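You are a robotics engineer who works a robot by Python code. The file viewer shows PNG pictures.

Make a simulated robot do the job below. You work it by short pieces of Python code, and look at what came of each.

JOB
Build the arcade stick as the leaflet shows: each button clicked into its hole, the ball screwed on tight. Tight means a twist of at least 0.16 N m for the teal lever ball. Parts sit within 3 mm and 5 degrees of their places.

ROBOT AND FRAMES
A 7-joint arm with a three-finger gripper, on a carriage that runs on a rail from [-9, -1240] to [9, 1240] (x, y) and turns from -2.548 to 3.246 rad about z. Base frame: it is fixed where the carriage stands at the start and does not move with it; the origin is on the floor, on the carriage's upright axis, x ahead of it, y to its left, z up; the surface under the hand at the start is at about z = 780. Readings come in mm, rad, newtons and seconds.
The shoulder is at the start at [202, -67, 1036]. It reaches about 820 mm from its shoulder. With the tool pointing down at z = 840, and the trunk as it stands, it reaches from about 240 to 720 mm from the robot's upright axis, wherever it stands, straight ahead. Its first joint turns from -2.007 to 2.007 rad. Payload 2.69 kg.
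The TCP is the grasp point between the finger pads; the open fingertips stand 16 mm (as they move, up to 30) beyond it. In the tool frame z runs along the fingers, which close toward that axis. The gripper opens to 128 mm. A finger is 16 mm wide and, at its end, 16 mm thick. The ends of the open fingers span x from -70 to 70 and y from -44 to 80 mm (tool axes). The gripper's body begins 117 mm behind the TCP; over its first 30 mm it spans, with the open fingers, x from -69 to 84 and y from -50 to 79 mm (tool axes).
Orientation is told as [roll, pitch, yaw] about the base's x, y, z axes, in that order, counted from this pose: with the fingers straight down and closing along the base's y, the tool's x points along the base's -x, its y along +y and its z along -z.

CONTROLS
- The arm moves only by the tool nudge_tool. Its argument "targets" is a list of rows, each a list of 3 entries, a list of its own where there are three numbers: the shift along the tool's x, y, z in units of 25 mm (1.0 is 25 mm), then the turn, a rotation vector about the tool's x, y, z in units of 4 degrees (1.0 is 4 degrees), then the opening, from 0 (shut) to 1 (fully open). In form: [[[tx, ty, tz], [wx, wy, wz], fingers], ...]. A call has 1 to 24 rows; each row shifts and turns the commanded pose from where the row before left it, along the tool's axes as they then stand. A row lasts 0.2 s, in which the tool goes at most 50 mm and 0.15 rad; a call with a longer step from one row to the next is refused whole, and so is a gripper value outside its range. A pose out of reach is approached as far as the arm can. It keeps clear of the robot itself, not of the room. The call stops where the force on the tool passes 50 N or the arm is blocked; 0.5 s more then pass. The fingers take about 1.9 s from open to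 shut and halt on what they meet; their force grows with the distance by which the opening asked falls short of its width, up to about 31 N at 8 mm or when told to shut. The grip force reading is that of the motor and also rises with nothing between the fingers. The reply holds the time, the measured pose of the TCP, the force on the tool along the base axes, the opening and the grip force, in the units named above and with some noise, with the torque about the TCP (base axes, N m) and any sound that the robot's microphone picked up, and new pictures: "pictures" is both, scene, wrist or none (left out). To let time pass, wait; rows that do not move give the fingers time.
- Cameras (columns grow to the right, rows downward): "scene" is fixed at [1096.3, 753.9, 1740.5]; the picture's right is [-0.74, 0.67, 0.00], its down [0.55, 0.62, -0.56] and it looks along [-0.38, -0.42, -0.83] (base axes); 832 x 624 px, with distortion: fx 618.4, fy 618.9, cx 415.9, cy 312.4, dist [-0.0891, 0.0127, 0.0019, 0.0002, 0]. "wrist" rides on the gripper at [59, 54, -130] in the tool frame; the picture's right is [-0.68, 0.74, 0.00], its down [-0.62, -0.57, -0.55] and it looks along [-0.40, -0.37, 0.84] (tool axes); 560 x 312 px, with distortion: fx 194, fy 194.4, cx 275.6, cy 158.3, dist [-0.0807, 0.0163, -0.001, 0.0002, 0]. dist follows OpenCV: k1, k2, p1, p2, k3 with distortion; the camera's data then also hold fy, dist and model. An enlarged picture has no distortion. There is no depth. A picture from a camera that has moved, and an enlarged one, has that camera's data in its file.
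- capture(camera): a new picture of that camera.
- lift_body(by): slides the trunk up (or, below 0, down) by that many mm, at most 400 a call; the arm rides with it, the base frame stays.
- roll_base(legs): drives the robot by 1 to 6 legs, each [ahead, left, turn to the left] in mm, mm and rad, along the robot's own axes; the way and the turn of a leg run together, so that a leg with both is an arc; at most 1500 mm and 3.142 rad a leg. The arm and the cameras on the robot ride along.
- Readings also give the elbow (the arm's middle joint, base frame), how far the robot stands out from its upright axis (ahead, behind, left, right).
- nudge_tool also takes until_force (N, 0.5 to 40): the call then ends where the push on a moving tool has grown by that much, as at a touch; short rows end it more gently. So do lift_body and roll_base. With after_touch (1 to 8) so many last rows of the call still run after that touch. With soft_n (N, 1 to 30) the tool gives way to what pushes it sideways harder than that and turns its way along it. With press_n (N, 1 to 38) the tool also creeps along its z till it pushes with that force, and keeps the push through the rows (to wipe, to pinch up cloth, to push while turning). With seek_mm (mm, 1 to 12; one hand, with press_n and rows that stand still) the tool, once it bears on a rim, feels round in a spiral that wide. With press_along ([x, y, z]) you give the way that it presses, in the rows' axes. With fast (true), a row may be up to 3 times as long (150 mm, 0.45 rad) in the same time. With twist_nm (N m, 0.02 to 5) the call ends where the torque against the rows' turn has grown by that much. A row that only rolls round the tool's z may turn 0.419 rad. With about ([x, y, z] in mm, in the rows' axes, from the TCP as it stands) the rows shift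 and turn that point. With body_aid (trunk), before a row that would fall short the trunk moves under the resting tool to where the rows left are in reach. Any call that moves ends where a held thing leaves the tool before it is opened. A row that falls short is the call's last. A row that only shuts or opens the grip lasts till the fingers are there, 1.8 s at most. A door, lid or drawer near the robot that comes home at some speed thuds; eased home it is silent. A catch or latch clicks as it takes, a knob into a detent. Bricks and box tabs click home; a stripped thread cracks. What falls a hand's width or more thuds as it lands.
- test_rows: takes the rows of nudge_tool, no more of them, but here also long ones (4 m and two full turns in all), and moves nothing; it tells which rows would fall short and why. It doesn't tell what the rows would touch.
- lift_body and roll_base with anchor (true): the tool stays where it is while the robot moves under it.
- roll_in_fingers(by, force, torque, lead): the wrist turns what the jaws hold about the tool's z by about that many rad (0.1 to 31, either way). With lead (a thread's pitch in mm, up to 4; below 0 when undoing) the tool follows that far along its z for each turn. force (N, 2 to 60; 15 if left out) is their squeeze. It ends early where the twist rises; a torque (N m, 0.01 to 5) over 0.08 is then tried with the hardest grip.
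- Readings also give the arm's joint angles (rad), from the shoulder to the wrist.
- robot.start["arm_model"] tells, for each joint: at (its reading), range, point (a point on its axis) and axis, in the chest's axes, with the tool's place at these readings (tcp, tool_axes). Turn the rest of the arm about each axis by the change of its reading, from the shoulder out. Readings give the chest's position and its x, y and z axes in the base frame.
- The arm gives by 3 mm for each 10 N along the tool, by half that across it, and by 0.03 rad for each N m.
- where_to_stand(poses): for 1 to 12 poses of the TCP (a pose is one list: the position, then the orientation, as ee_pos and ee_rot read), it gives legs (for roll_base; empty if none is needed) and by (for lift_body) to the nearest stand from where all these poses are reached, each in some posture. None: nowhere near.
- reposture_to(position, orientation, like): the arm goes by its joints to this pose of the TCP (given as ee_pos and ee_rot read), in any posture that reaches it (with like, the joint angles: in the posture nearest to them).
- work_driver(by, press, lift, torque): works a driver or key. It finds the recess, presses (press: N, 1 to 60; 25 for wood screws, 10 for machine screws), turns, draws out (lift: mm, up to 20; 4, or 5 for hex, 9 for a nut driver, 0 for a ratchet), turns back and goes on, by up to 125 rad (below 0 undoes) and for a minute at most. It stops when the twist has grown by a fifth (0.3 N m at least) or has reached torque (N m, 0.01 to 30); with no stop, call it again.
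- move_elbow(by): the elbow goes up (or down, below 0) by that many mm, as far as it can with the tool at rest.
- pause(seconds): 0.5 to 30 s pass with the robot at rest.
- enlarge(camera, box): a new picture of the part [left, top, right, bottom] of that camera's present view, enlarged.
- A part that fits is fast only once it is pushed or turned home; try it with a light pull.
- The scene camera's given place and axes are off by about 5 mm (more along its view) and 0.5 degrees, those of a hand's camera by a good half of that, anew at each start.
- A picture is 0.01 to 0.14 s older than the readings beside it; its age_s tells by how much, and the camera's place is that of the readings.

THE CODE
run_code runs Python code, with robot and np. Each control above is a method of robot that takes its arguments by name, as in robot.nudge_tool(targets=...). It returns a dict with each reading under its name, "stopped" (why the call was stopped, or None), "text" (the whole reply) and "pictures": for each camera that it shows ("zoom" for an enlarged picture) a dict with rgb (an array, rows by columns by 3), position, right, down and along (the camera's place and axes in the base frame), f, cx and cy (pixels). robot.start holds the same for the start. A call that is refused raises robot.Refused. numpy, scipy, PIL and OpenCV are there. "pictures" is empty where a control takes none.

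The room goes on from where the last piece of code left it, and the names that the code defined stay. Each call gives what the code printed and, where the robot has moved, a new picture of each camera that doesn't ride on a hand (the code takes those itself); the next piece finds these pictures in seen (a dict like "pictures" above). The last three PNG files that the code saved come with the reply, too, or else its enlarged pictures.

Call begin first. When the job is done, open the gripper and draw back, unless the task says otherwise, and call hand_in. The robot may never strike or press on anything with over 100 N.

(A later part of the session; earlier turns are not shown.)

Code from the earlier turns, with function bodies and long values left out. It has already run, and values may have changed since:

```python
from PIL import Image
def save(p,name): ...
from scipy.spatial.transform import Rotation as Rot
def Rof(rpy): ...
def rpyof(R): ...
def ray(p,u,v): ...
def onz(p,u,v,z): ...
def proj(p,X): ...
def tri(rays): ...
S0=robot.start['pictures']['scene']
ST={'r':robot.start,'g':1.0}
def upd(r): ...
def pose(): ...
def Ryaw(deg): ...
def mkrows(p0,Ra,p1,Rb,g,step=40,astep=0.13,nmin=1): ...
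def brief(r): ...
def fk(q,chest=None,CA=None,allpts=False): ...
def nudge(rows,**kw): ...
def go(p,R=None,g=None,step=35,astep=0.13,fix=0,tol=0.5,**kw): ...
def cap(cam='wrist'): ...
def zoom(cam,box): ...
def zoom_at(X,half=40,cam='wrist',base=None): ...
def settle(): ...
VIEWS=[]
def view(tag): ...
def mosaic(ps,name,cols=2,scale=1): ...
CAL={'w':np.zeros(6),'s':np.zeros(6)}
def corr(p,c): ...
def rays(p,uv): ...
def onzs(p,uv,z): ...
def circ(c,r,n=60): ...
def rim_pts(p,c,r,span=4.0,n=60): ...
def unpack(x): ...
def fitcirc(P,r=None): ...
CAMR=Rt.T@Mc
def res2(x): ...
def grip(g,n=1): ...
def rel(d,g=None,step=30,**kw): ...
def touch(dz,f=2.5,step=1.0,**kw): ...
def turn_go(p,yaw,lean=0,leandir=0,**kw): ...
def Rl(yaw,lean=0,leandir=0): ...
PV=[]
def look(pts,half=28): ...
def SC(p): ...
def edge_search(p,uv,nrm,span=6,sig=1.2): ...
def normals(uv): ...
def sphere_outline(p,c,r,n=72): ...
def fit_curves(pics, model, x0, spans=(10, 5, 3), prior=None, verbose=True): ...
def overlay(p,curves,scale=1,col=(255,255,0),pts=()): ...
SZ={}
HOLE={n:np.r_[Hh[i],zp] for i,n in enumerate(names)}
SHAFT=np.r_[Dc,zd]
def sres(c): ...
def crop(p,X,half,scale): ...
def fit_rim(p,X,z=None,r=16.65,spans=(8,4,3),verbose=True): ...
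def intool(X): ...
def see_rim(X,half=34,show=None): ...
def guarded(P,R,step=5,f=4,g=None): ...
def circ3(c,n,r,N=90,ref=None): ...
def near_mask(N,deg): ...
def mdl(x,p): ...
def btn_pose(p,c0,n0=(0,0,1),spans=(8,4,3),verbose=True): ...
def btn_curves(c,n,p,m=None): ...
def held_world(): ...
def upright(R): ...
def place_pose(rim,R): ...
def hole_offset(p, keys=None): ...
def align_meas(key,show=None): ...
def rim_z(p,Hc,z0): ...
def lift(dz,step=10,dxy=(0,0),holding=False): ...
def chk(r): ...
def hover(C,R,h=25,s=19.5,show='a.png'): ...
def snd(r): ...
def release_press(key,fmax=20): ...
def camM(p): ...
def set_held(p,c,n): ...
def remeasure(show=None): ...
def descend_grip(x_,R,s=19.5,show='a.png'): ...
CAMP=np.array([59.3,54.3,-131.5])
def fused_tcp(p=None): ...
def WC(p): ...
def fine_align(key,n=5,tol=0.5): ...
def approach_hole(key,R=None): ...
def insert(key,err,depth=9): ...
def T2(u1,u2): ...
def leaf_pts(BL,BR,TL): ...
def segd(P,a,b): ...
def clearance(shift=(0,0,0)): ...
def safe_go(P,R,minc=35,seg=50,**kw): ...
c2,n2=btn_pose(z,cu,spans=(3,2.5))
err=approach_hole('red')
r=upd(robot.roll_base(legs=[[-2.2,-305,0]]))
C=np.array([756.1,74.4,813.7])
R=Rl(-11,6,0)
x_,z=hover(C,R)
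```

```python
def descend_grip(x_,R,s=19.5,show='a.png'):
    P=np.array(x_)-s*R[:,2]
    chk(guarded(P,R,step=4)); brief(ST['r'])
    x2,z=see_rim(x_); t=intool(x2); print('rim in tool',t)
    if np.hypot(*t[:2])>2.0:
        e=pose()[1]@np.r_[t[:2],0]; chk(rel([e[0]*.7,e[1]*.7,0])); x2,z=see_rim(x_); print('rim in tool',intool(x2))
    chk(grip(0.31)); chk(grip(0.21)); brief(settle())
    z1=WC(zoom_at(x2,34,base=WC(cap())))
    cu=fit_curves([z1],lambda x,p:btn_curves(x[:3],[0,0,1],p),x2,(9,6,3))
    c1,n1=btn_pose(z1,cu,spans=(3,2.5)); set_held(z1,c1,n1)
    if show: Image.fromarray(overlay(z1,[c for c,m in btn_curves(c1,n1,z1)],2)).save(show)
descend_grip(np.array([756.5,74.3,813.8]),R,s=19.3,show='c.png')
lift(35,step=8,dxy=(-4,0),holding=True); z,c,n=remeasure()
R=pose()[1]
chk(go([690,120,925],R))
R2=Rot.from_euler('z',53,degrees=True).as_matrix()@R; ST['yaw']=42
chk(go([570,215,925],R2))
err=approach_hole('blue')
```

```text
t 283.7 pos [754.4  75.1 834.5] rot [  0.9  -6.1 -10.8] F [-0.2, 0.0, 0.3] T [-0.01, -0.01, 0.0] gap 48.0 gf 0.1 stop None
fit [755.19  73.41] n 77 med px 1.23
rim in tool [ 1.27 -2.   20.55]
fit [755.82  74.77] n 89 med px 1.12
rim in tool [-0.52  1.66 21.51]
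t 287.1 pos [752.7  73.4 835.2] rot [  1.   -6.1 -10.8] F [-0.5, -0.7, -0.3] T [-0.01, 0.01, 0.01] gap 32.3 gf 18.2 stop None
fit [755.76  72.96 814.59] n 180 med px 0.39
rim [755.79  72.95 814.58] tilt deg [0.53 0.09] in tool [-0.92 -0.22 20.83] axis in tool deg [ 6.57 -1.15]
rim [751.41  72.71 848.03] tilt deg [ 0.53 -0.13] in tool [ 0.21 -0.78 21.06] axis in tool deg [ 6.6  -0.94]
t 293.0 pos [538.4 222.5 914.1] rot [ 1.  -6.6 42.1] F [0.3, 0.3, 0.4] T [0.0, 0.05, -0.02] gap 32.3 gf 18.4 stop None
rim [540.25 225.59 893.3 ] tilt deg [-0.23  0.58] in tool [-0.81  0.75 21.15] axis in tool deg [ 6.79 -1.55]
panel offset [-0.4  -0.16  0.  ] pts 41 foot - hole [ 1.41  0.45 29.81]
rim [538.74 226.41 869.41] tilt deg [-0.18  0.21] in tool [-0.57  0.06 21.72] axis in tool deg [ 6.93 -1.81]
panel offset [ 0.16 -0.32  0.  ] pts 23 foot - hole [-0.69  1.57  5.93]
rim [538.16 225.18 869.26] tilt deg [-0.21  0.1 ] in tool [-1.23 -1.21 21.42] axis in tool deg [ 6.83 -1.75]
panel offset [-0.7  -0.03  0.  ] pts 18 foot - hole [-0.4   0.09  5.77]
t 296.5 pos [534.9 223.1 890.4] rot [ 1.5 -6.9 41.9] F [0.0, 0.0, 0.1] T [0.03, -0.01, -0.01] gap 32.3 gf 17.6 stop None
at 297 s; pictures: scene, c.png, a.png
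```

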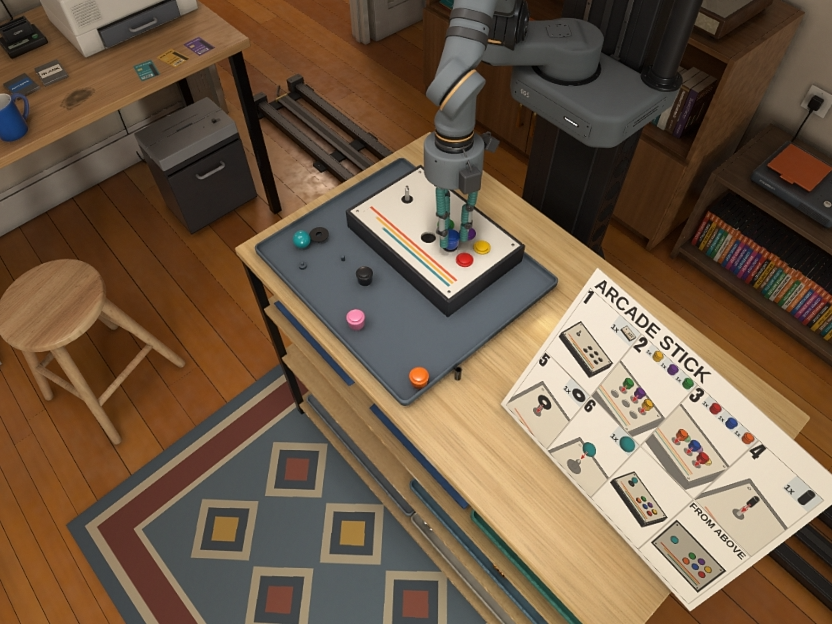

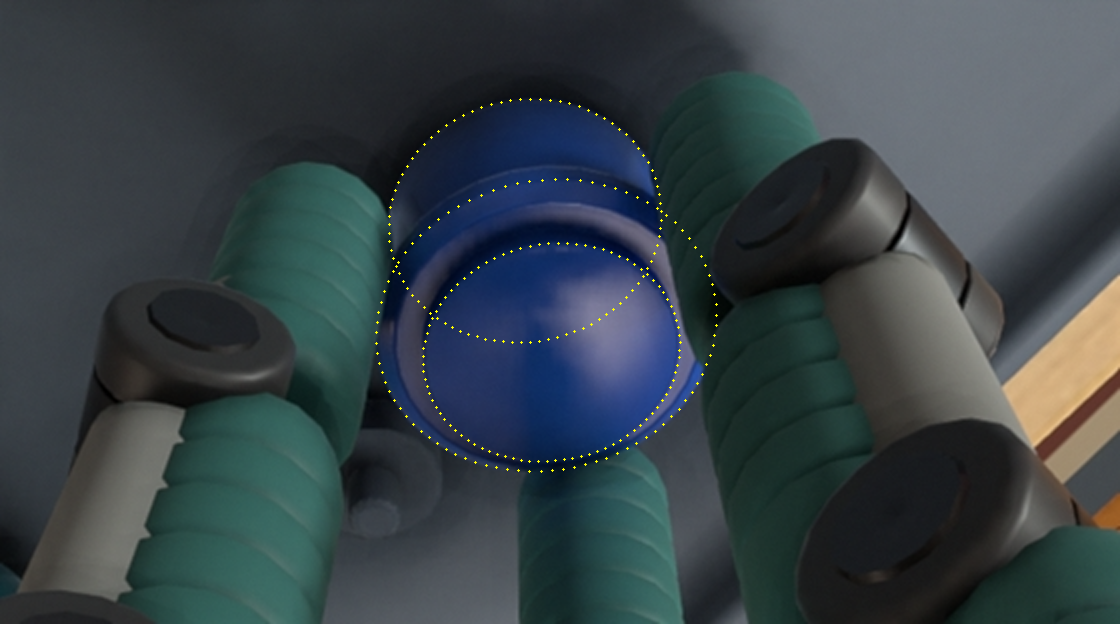

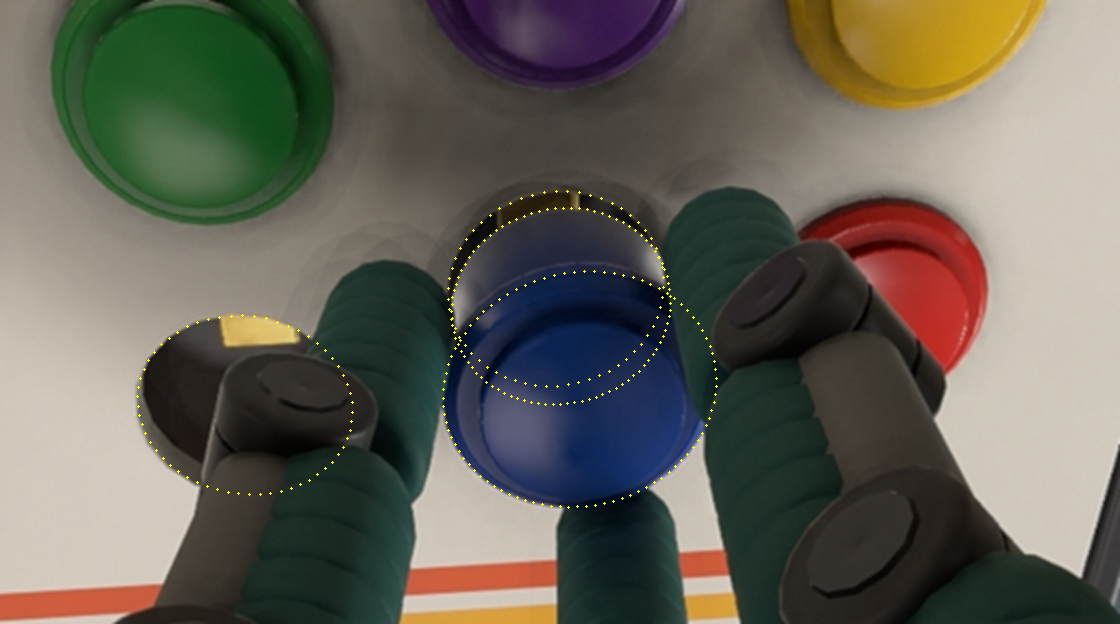

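```python
r=insert('blue',err,depth=7.5)
if not r['stopped']:
    release_press('blue')
    chk(go([580,200,965],g=0.38)); settle()
    z=WC(zoom_at(HOLE['blue'],45,base=WC(cap()))); save(z,'a.png')
```

```text
t 300.2 pos [536.4 222.6 876.4] rot [ 1.5 -7.  42. ] F [1.0, 0.5, -0.6] T [-0.02, -0.02, -0.02] gap 32.3 gf 17.9 stop None
t 304.1 pos [541. 225. 884.] rot [ 0.2  0.1 42. ] F [-1.0, -1.0, -0.4] T [0.0, 0.02, 0.03] gap 5.0 gf 0.1 stop None
t 308.1 pos [539.8 225.  875.3] rot [ 0.1  0.  42. ] F [-0.1, -0.1, 0.1] T [0.02, 0.01, 0.01] gap 5.0 gf 0.1 stop stopped in row 17: the force on the tool changed by as much as was asked; the commanded pose now lies on the row's line, as far along as the tool got
t 311.1 pos [539.8 225.2 875. ] rot [-0.1 -0.3 41.9] F [-1.6, -2.2, 16.1] T [-0.03, 0.03, 0.01] gap 4.0 gf 0.4 stop None
>> heard : snap
t 313.4 pos [540.3 225.7 919.2] rot [-0.1 -0.1 42.2] F [-0.6, -0.3, 0.0] T [0.06, 0.01, 0.01] gap 5.2 gf 0.0 stop None
at 315 s; pictures: scene, b.png, a.png
```

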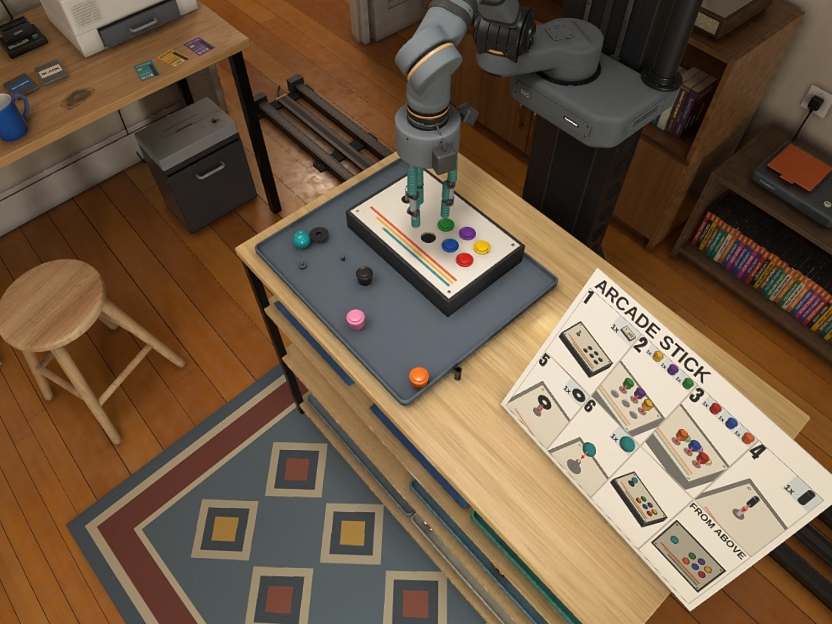

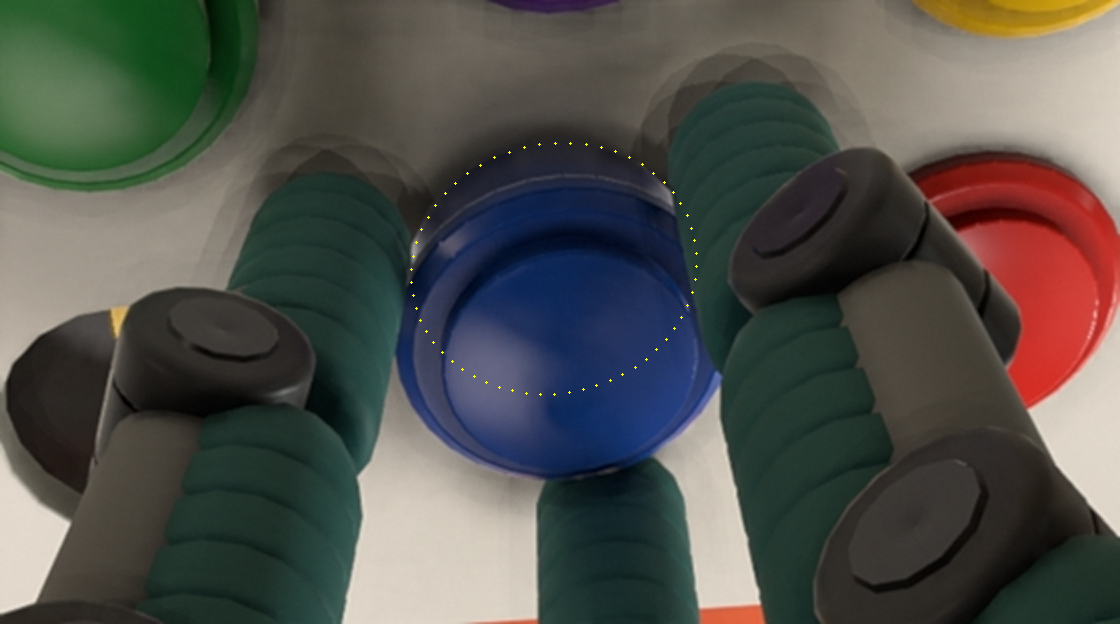

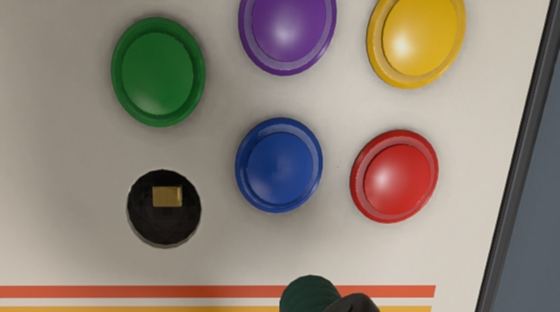

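```python
chk(turn_go([580,0,965],30))
cl=clearance((0,310,0)); print(cl); assert min(cl.values())>80
r=upd(robot.roll_base(legs=[[2.0,280,0]])); brief(r); print(r['robot x, y, heading'],clearance())
C=np.array([761.3,383.2,813.7]); R=Rl(30,6.5,0); ST['lean']=(6.5,0)
safe_go([715,350,920],R,seg=90)
x_,z=hover(C,R); print(ST['r']['joint angles'],clearance())
x3=fit_curves([z],lambda x,p:btn_curves(x[:3],[0,0,1],p),x_,(4,3))
```

```text
{'upper': 312, 'fore': 239, 'wrist': 168, 'body': 143, 'cam': 179, 'fing': 160}
t 318.9 pos [581.6 280.6 964.9] rot [ 0.   0.3 30.1] F [-0.8, 0.2, -0.5] T [0.0, -0.02, 0.02] gap 48.8 gf 0.0 stop None
[3.2, 366.5, 0.003] {'upper': 327, 'fore': 258, 'wrist': 195, 'body': 170, 'cam': 205, 'fing': 188}
[713.8 350.1 919.2] {'upper': 210, 'fore': 187, 'wrist': 166, 'body': 141, 'cam': 140, 'fing': 134}
t 323.1 pos [762.5 383.1 855.6] rot [-3.5 -5.5 30.2] F [-0.2, -0.3, -0.3] T [0.01, 0.02, 0.0] gap 48.8 gf 0.1 stop None
fit [762.15 382.63] n 90 med px 0.2
rim [762.15 382.63 813.7 ] in tool [ 4.92  2.13 42.07]
[0.166, -0.251, 1.171, 0.557, -0.469, 1.548, -0.888] {'upper': 126, 'fore': 122, 'wrist': 148, 'body': 123, 'cam': 113, 'fing': 110}
fit [761.94 382.68 814.03] n 184 med px 0.23
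at 324 s; pictures: scene, a.png
```

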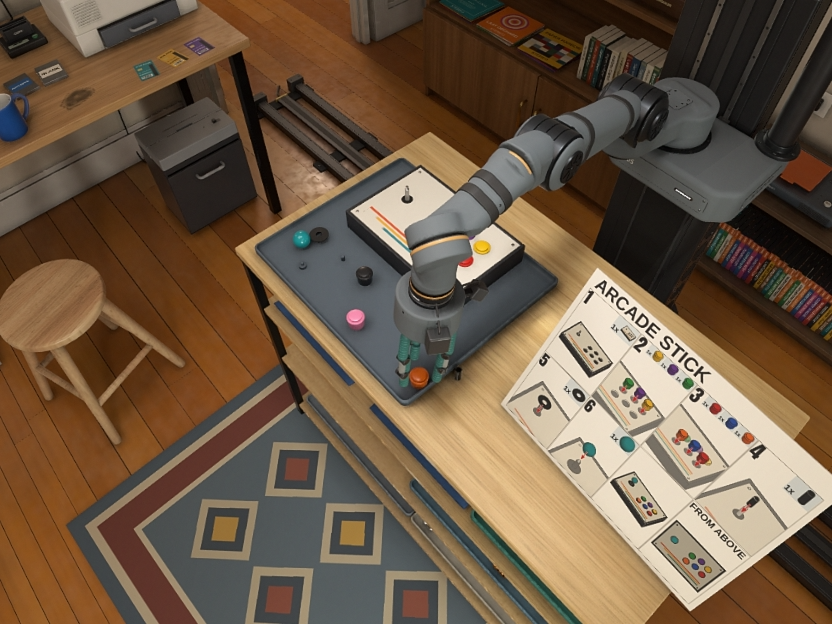

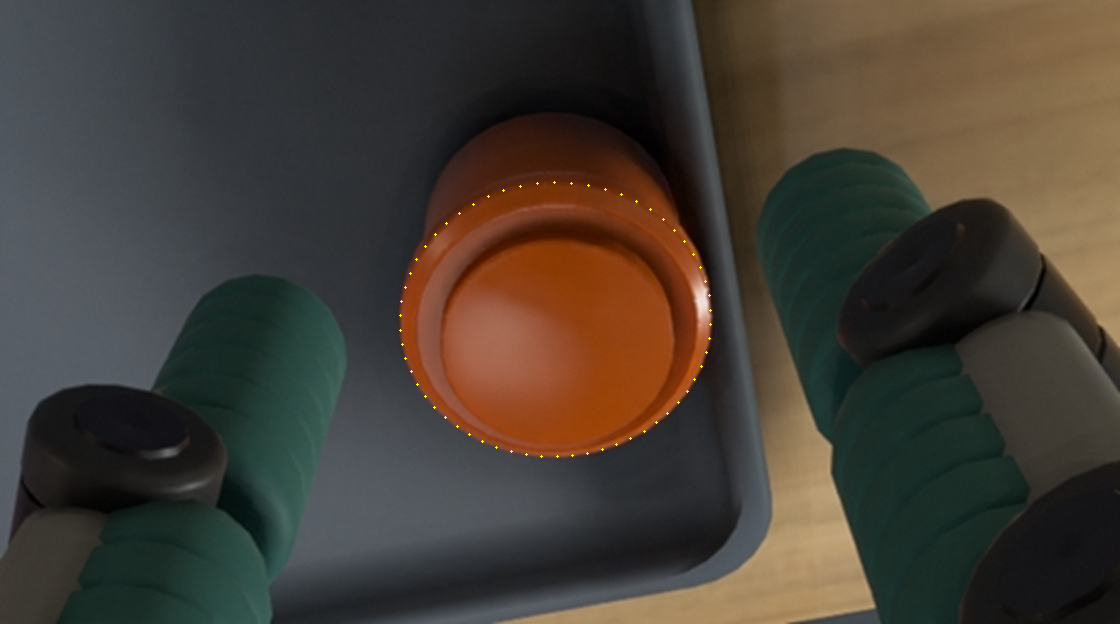

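```python
descend_grip(np.array([761.9,382.8,813.8]),R,s=19.5,show='c.png')
lift(35,step=8,dxy=(-4,-2),holding=True); z,c,n=remeasure()
R=pose()[1]
safe_go([700,310,925],R,seg=90)
R2=Rot.from_euler('z',24,degrees=True).as_matrix()@R; ST['yaw']=54
chk(go([580,195,925],R2))
err=approach_hole('orange')
```

```text
t 325.4 pos [758.7 384.5 834.9] rot [-3.5 -5.6 30.2] F [0.0, 0.0, 0.5] T [-0.04, -0.01, 0.01] gap 48.8 gf 0.1 stop None
fit [761.84 383.  ] n 90 med px 0.25
rim in tool [ 0.2  -1.53 21.32]
t 327.8 pos [758.7 384.  834.4] rot [-3.  -5.4 30.1] F [0.4, -0.6, -0.7] T [-0.01, -0.02, 0.01] gap 32.5 gf 18.3 stop None
fit [761.18 384.41 813.7 ] n 176 med px 0.98
rim [760.89 384.4  814.22] tilt deg [0.18 2.3 ] in tool [-0.17  0.3  20.3 ] axis in tool deg [6.74 1.06]
rim [757.03 381.79 848.49] tilt deg [0.05 2.47] in tool [-1.21  0.76 20.61] axis in tool deg [6.77 0.96]
[700.4 311.7 926.8] {'upper': 244, 'fore': 221, 'wrist': 192, 'body': 167, 'cam': 174, 'fing': 174}
t 334.3 pos [551.5 176.8 913. ] rot [-1.  -6.8 54.1] F [0.4, 0.0, -0.5] T [0.0, -0.03, -0.03] gap 32.5 gf 18.4 stop None
rim [553.02 178.56 892.05] tilt deg [0.09 0.04] in tool [ 0.24  0.45 21.06] axis in tool deg [6.77 0.96]
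panel offset [-0.08 -0.47  0.  ] pts 21 foot - hole [-1.91 -1.9  28.56]
rim [554.97 179.28 867.23] tilt deg [-0.23 -0.1 ] in tool [-0.37 -0.17 21.28] axis in tool deg [6.76 0.84]
no rim points
panel offset [0. 0. 0.] pts 0 foot - hole [ 0.09 -1.6   3.74]
rim [554.68 180.87 867.81] tilt deg [-0.33 -0.08] in tool [ 0.12  0.1  21.14] axis in tool deg [6.83 0.74]
no rim points
panel offset [0. 0. 0.] pts 0 foot - hole [-0.16 -0.02  4.32]
t 338.0 pos [553.  179.  888.8] rot [-1.  -7.1 54. ] F [0.2, -0.3, -0.5] T [0.01, 0.03, 0.02] gap 32.5 gf 17.3 stop None
at 338 s; pictures: scene, c.png, a.png
```

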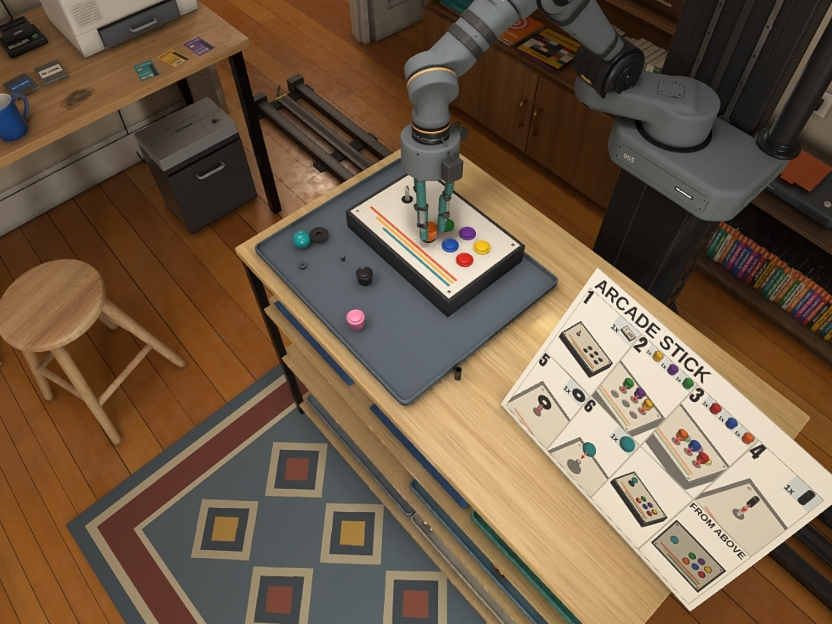

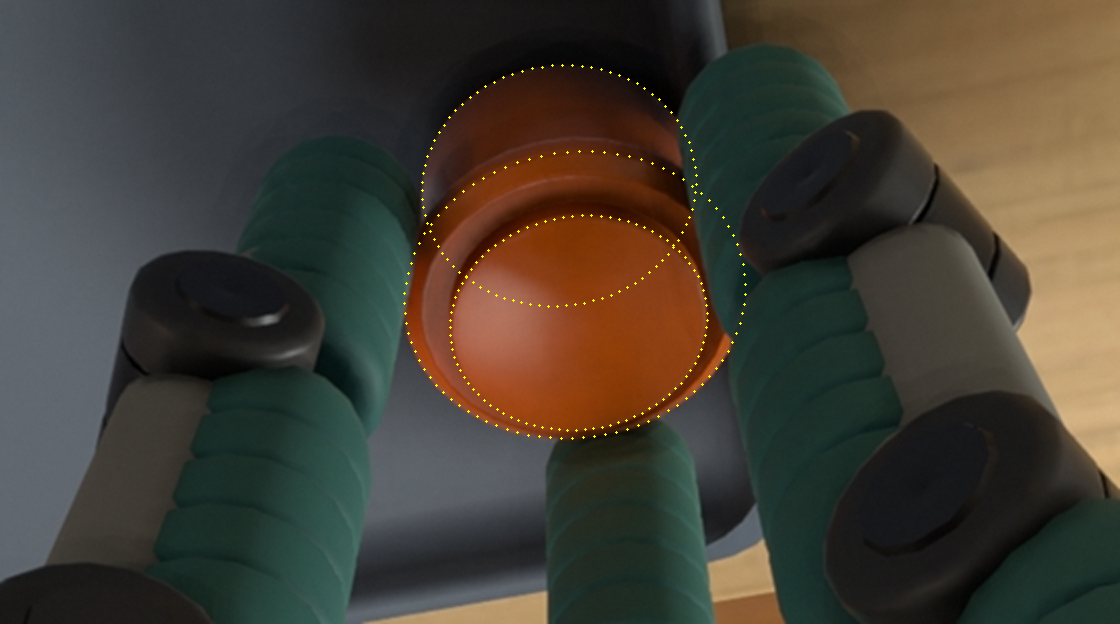

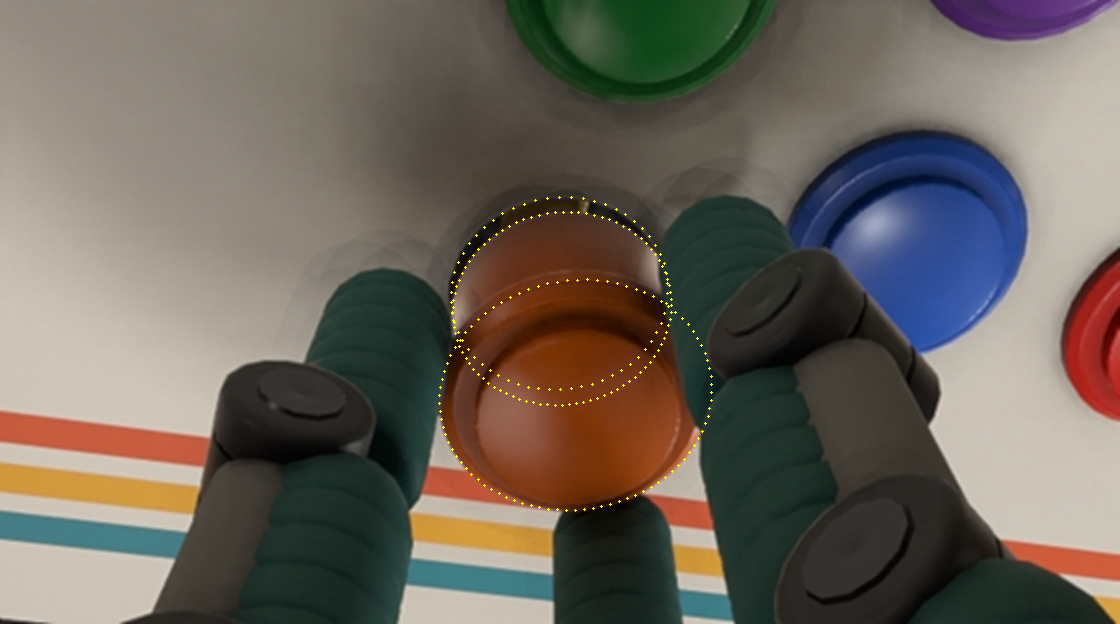

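```python
r=insert('orange',err,depth=7.5)
if not r['stopped']:
    release_press('orange')
    chk(go([560,200,965],g=0.6)); settle()
    z=WC(zoom_at(HOLE['blue'],45,base=WC(cap()))); save(z,'a.png')
```

```text
t 341.3 pos [553.8 177.8 876.7] rot [-1.  -7.1 54. ] F [0.7, -0.4, 0.2] T [-0.02, -0.04, 0.01] gap 32.5 gf 17.3 stop None
t 345.4 pos [556.3 179.8 883.2] rot [ 0.1  0.3 53.9] F [-0.7, -0.4, -0.1] T [-0.04, 0.02, 0.02] gap 5.2 gf 0.2 stop None
t 348.8 pos [555.2 181.1 874.9] rot [ 0.   0.3 53.9] F [-0.2, -0.5, 1.1] T [0.04, -0.01, -0.01] gap 5.2 gf 0.9 stop stopped in row 15: the force on the tool changed by as much as was asked; the commanded pose now lies on the row's line, as far along as the tool got
>> heard : snap
t 351.8 pos [555.3 181.2 874.5] rot [-0.2  0.3 54. ] F [-1.2, 0.1, 16.0] T [-0.04, 0.03, 0.02] gap 4.3 gf 0.1 stop None
t 354.7 pos [555.8 180.  921.5] rot [ 0.   0.3 53.9] F [0.2, 0.5, -0.3] T [-0.03, 0.0, 0.03] gap 5.0 gf 0.1 stop None
at 357 s; pictures: scene, b.png, a.png
```

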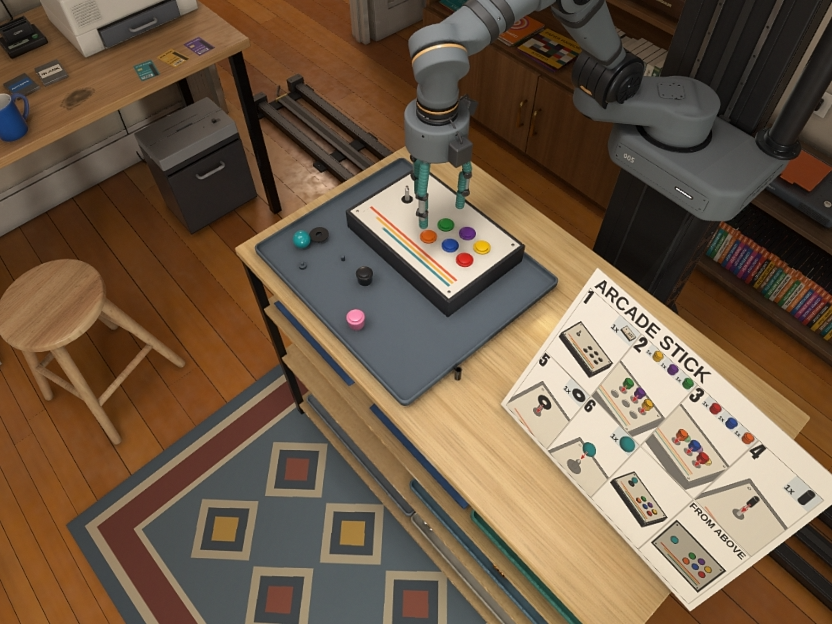

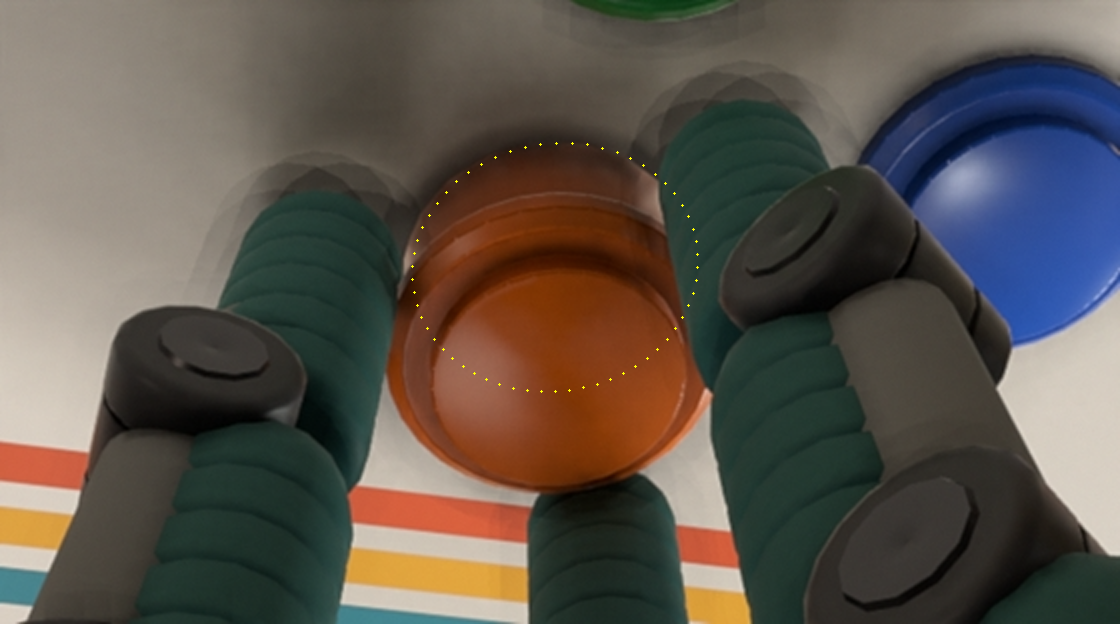

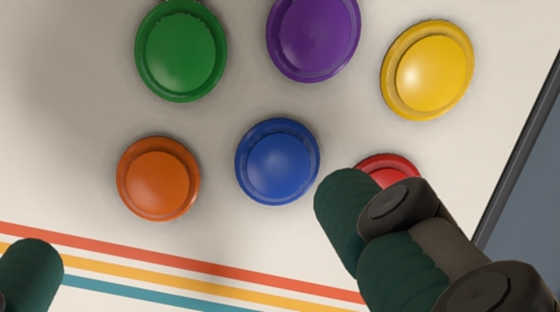

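```python
SL=np.array([701.5,418.2,810.])
safe_go([660,340,920],Ryaw(60),seg=90); ST['yaw']=60
chk(grip(0.30))
safe_go(SL+[0,0,62],Ryaw(60),seg=50); settle()
z=WC(zoom_at(SL-[0,0,8],26,base=WC(cap()))); s=SC(zoom_at(SL,52,'scene',base=S0))
xs=fit_curves([z],lambda x,p:[(circ([x[0],x[1],810],x[2],60),None)],[*SL[:2],6.2],(8,4,3))
print('shaft top',tri([ray(corr(VIEWS[0]['z'][1],CAL['w']),284,199),ray(corr(VIEWS[1]['z'][1],CAL['w']),261,191),ray(corr(VIEWS[3]['z'][1],CAL['w']),320,111),ray(corr(VIEWS[4]['z'][1],CAL['w']),284,114),ray(corr(VIEWS[6]['z'][1],CAL['w']),309,190),ray(corr(VIEWS[7]['z'][1],CAL['w']),295,183)]))
mosaic([overlay(z,[circ([*xs[:2],810],xs[2]),circ([*xs[:2],784.5],xs[2])],2),overlay(z,[],2)],'a.png',1)
q=crop(SC(SZ['shaft']),SHAFT+[0,0,17],70,6); q2=crop(SC(SZ['orange']),SL-[0,0,12],70,6)
mosaic([overlay(q,[circ(SHAFT+[0,0,h],r_) for h,r_ in [(0,4.5),(25,4.5),(33,3)]],1,(255,0,0)),overlay(q2,[circ(SL,6),circ(SL,4.7),circ(SL-[0,0,25.5],6)],1,(255,255,0))],'b.png')
```

```text
[661.2 338.6 922. ] {'upper': 240, 'fore': 201, 'wrist': 158, 'body': 133, 'cam': 184, 'fing': 116}
[701.  418.4 870. ] {'upper': 149, 'fore': 123, 'wrist': 103, 'body': 78, 'cam': 107, 'fing': 61}
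fit [701.34 418.63   6.23] n 60 med px 0.22
shaft top (array([518.04,  77.2 , 878.86]), [0.4616371554422227, 0.5157249637821248, 0.2239828602149723, 0.551570778652003, 0.2321307196631978, 1.4370757313044726])
at 362 s; pictures: scene, a.png, b.png
```

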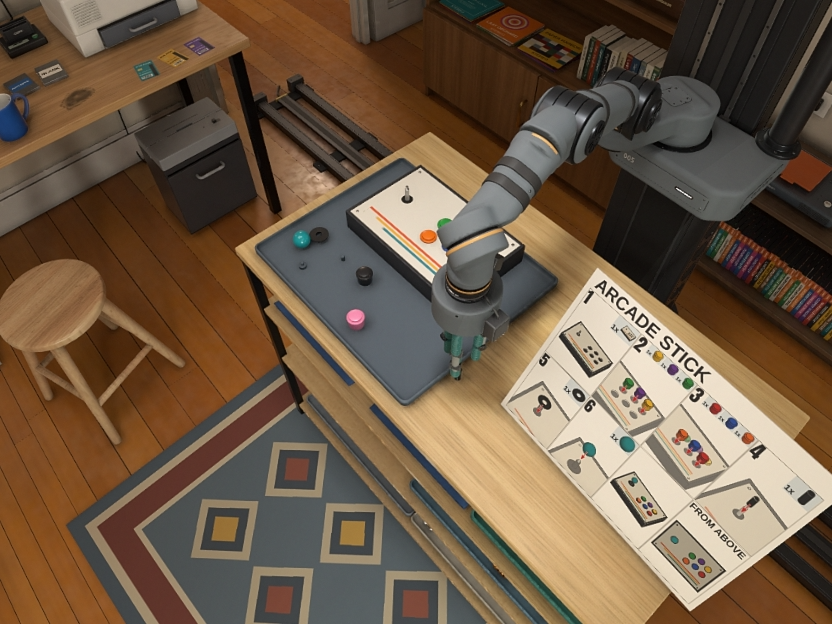

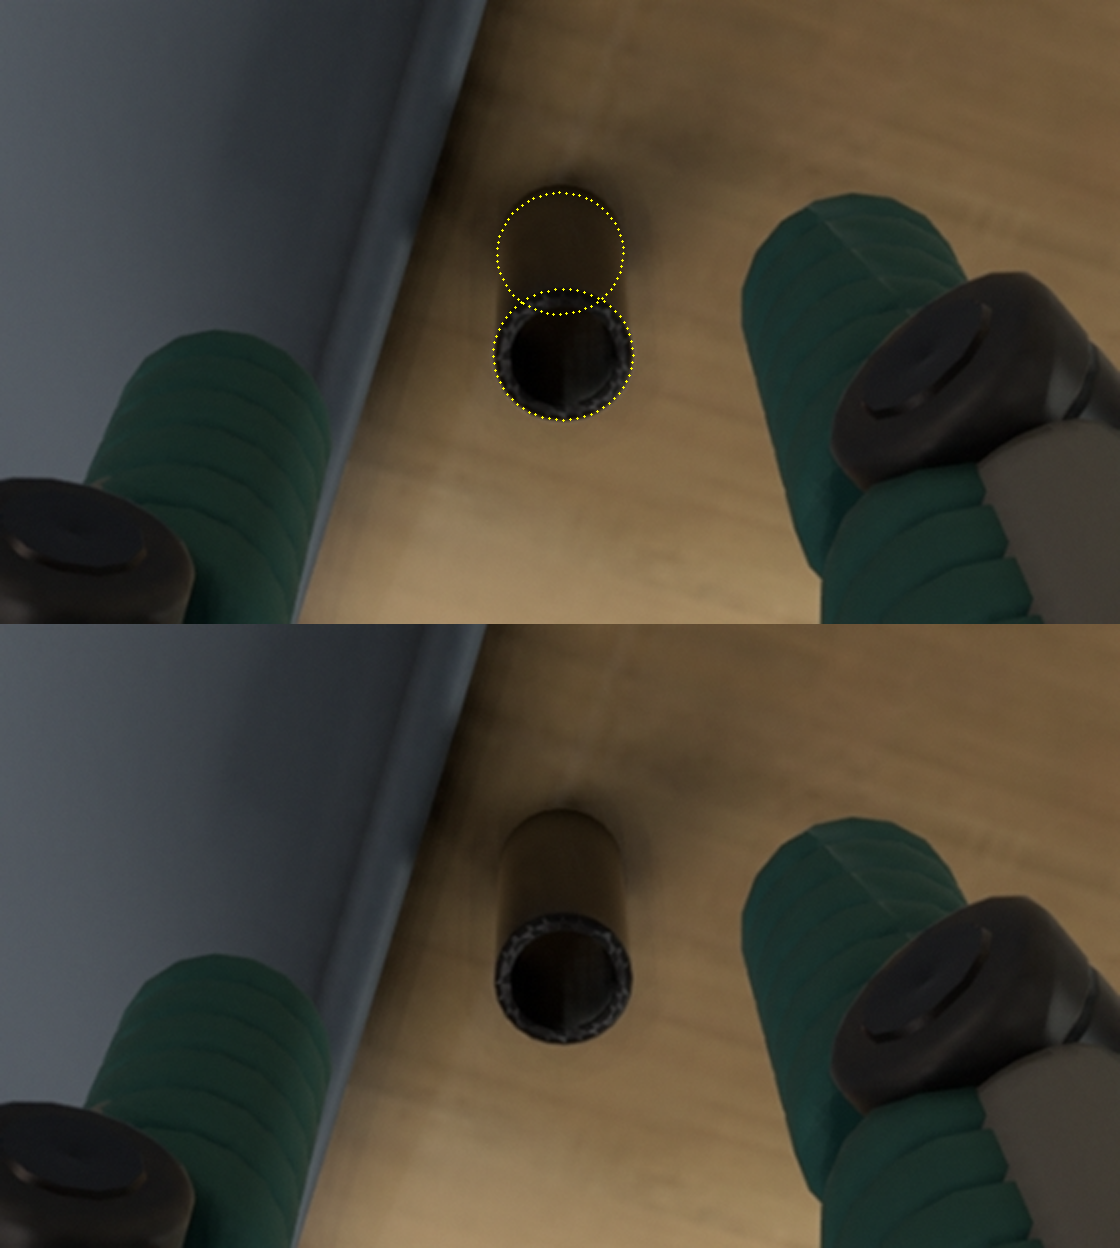

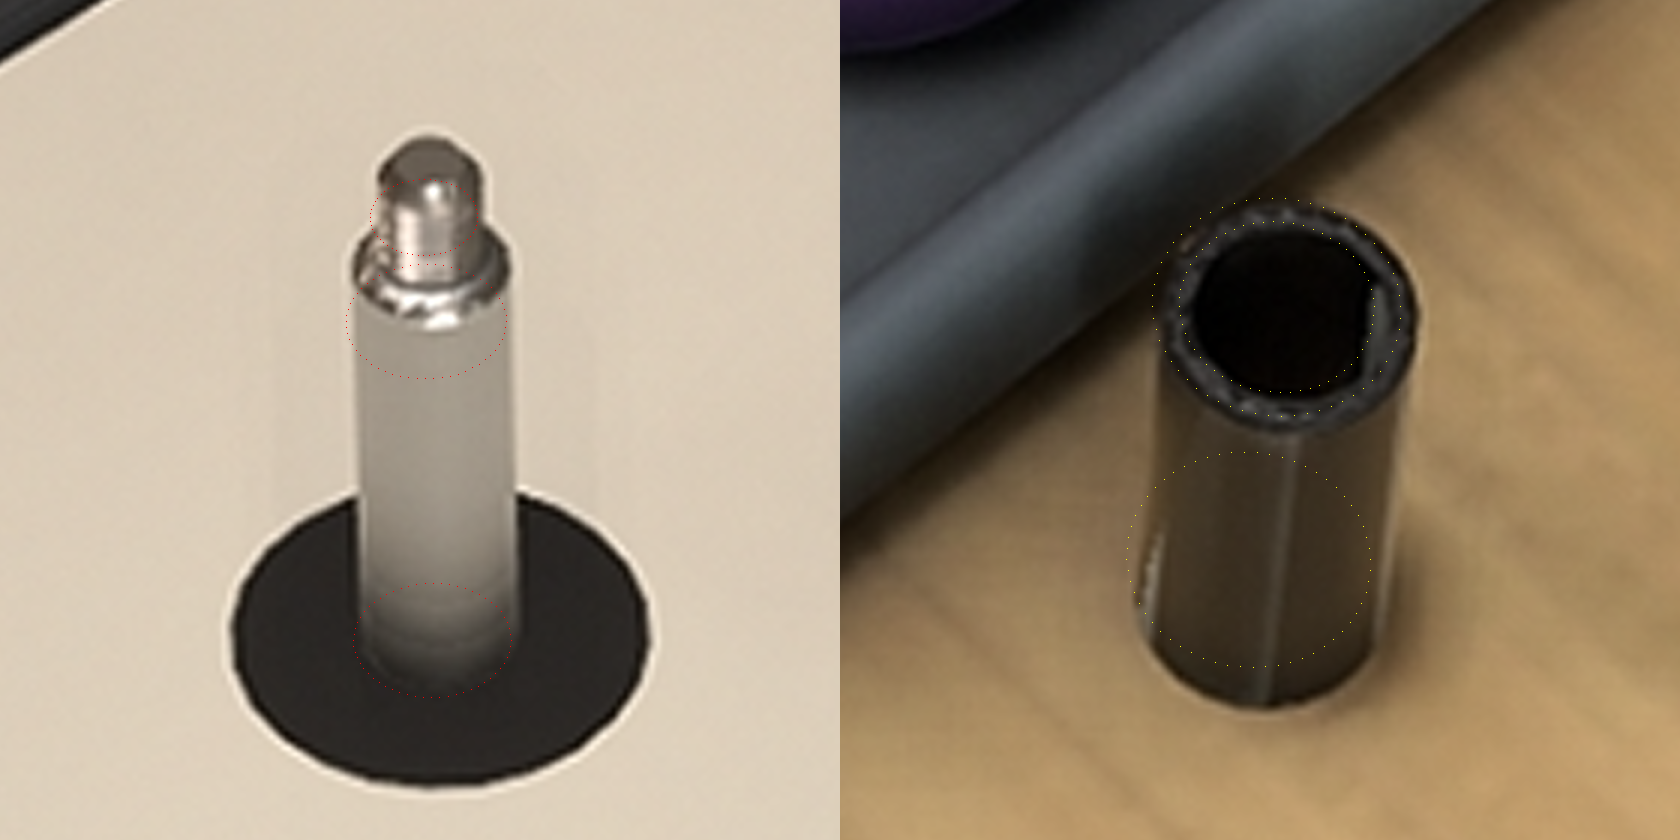

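```python
print('tray edge',onz(z,205,130,796),onz(z,165,250,796))
def tcp_of(q):
    # tool pose that belongs to a corrected wrist picture
    M=camM(q)@Rot.from_rotvec(np.radians(CAL['w'][3:])).as_matrix().T
    Rr=M@CAMR.T; return q['position']-M@CAL['w'][:3]-Rr@CAMP,Rr
def sl_curves(c,n,p,r=6.1,L=28.):
    n=np.array(n,float)/np.linalg.norm(n); ref=np.array(p['position'])-c
    return [(circ3(c,n,r,60,ref),None),(circ3(c-n*L,n,r,60,ref),near_mask(60,75))]
def see_sleeve(X,show='a.png'):
    settle(); z=WC(zoom_at(X-[0,0,8],26,base=WC(cap())))
    x=fit_curves([z],lambda x,p:sl_curves(np.r_[x,X[2]],[0,0,1],p),X[:2],(8,4,3)); x=np.r_[x,X[2]]
    Image.fromarray(overlay(z,[a for a,m in sl_curves(x,[0,0,1],z)],2)).save(show)
    p,Rr=tcp_of(z); print('top',x,'minus tcp',x-p); return x,x-p
chk(turn_go(SL+[0,0,58],0,g=0.19)); print(clearance())
SL=np.array([700.8,418.2,812.5])
x_,e=see_sleeve(SL)
chk(guarded(pose()[0]+[e[0],e[1],-20],Ryaw(0),step=4)); brief(ST['r'])
x_,e=see_sleeve(SL,'b.png'); print(clearance())
```

```text
tray edge [702.11 404.07 796.  ] [728.44 403.24 796.  ]
{'upper': 148, 'fore': 124, 'wrist': 104, 'body': 79, 'cam': 55, 'fing': 68}
fit [701.12 417.76] n 85 med px 0.37
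top [701.12 417.76 812.5 ] minus tcp [ -0.36  -0.5  -57.86]
t 366.5 pos [701.6 418.7 849.5] rot [-0.2  0.1 -0.2] F [0.1, 0.4, -0.2] T [0.0, -0.06, 0.02] gap 24.1 gf 0.0 stop None
fit [701.   418.26] n 84 med px 0.51
top [701.   418.26 812.5 ] minus tcp [ -0.52   0.09 -37.22]
{'upper': 145, 'fore': 116, 'wrist': 95, 'body': 70, 'cam': 46, 'fing': 63}
at 367 s; pictures: scene, a.png, b.png
```

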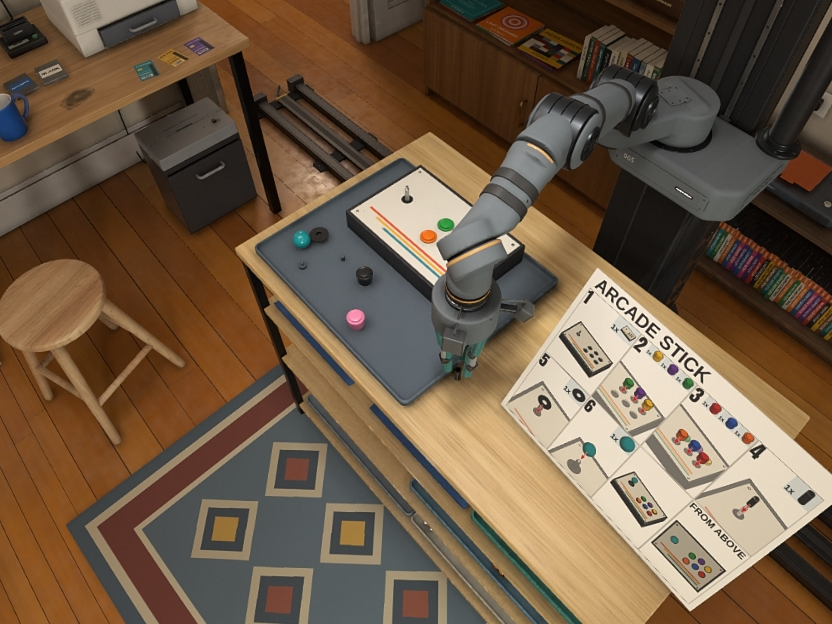

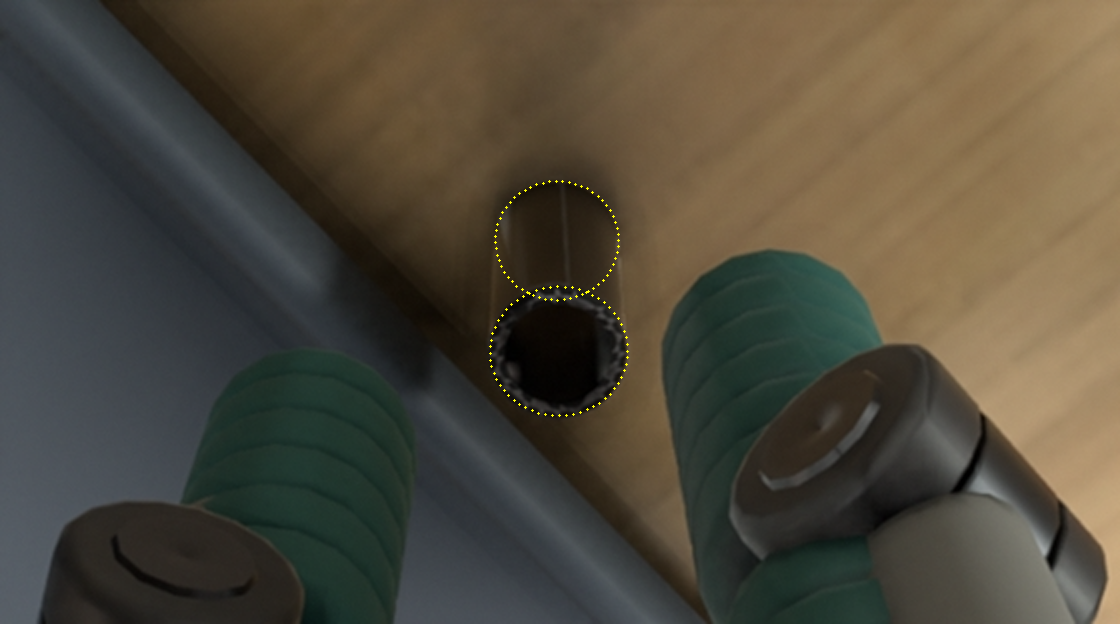

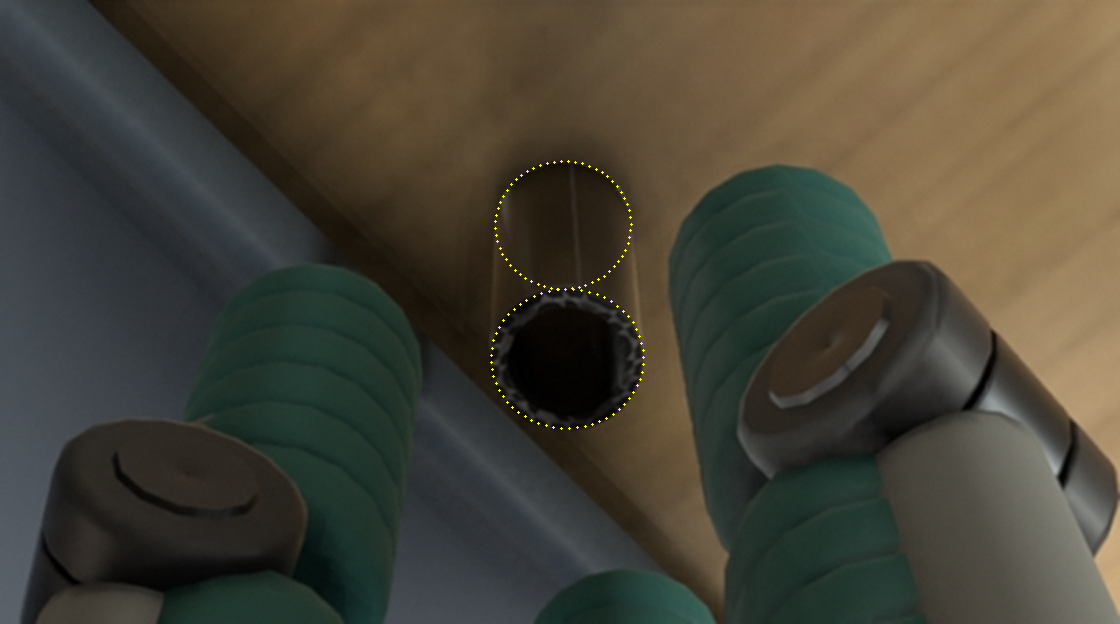

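```python
chk(guarded(pose()[0]+[e[0],e[1],-21],Ryaw(0),step=3,f=3)); brief(ST['r'])
x_,e=see_sleeve(SL,'a.png')
if np.hypot(*e[:2])>1.0:
    chk(rel([e[0]*.8,e[1]*.8,0])); x_,e=see_sleeve(SL,'a.png')
chk(grip(0.135)); brief(ST['r'])
r=touch(5,f=2.5,step=0.6); brief(r)
x_,e=see_sleeve(SL,'b.png')
```

```text
t 368.9 pos [701.2 417.4 829.9] rot [-0.2  0.1 -0.2] F [0.8, -1.0, -0.3] T [-0.01, 0.05, 0.03] gap 24.1 gf 0.1 stop None
fit [701.48 417.32] n 84 med px 0.44
top [701.48 417.32 812.5 ] minus tcp [  0.46  -0.17 -17.31]
t 370.0 pos [701.3 417.4 830.1] rot [-0.2 -0.1 -0.2] F [1.1, -0.2, 0.9] T [-0.02, -0.01, 0.0] gap 17.2 gf 0.4 stop None
t 372.3 pos [701.3 418.5 827. ] rot [-0.2 -0.1 -0.2] F [0.1, 0.1, 1.6] T [-0.01, 0.02, 0.01] gap 17.2 gf 0.1 stop stopped in row 9: the force on the tool changed by as much as was asked; the commanded pose now lies on the row's line, as far along as the tool got
fit [701.37 417.99] n 83 med px 0.58
top [701.37 417.99 812.5 ] minus tcp [  0.67  -0.34 -14.12]
at 373 s; pictures: scene, a.png, b.png
```

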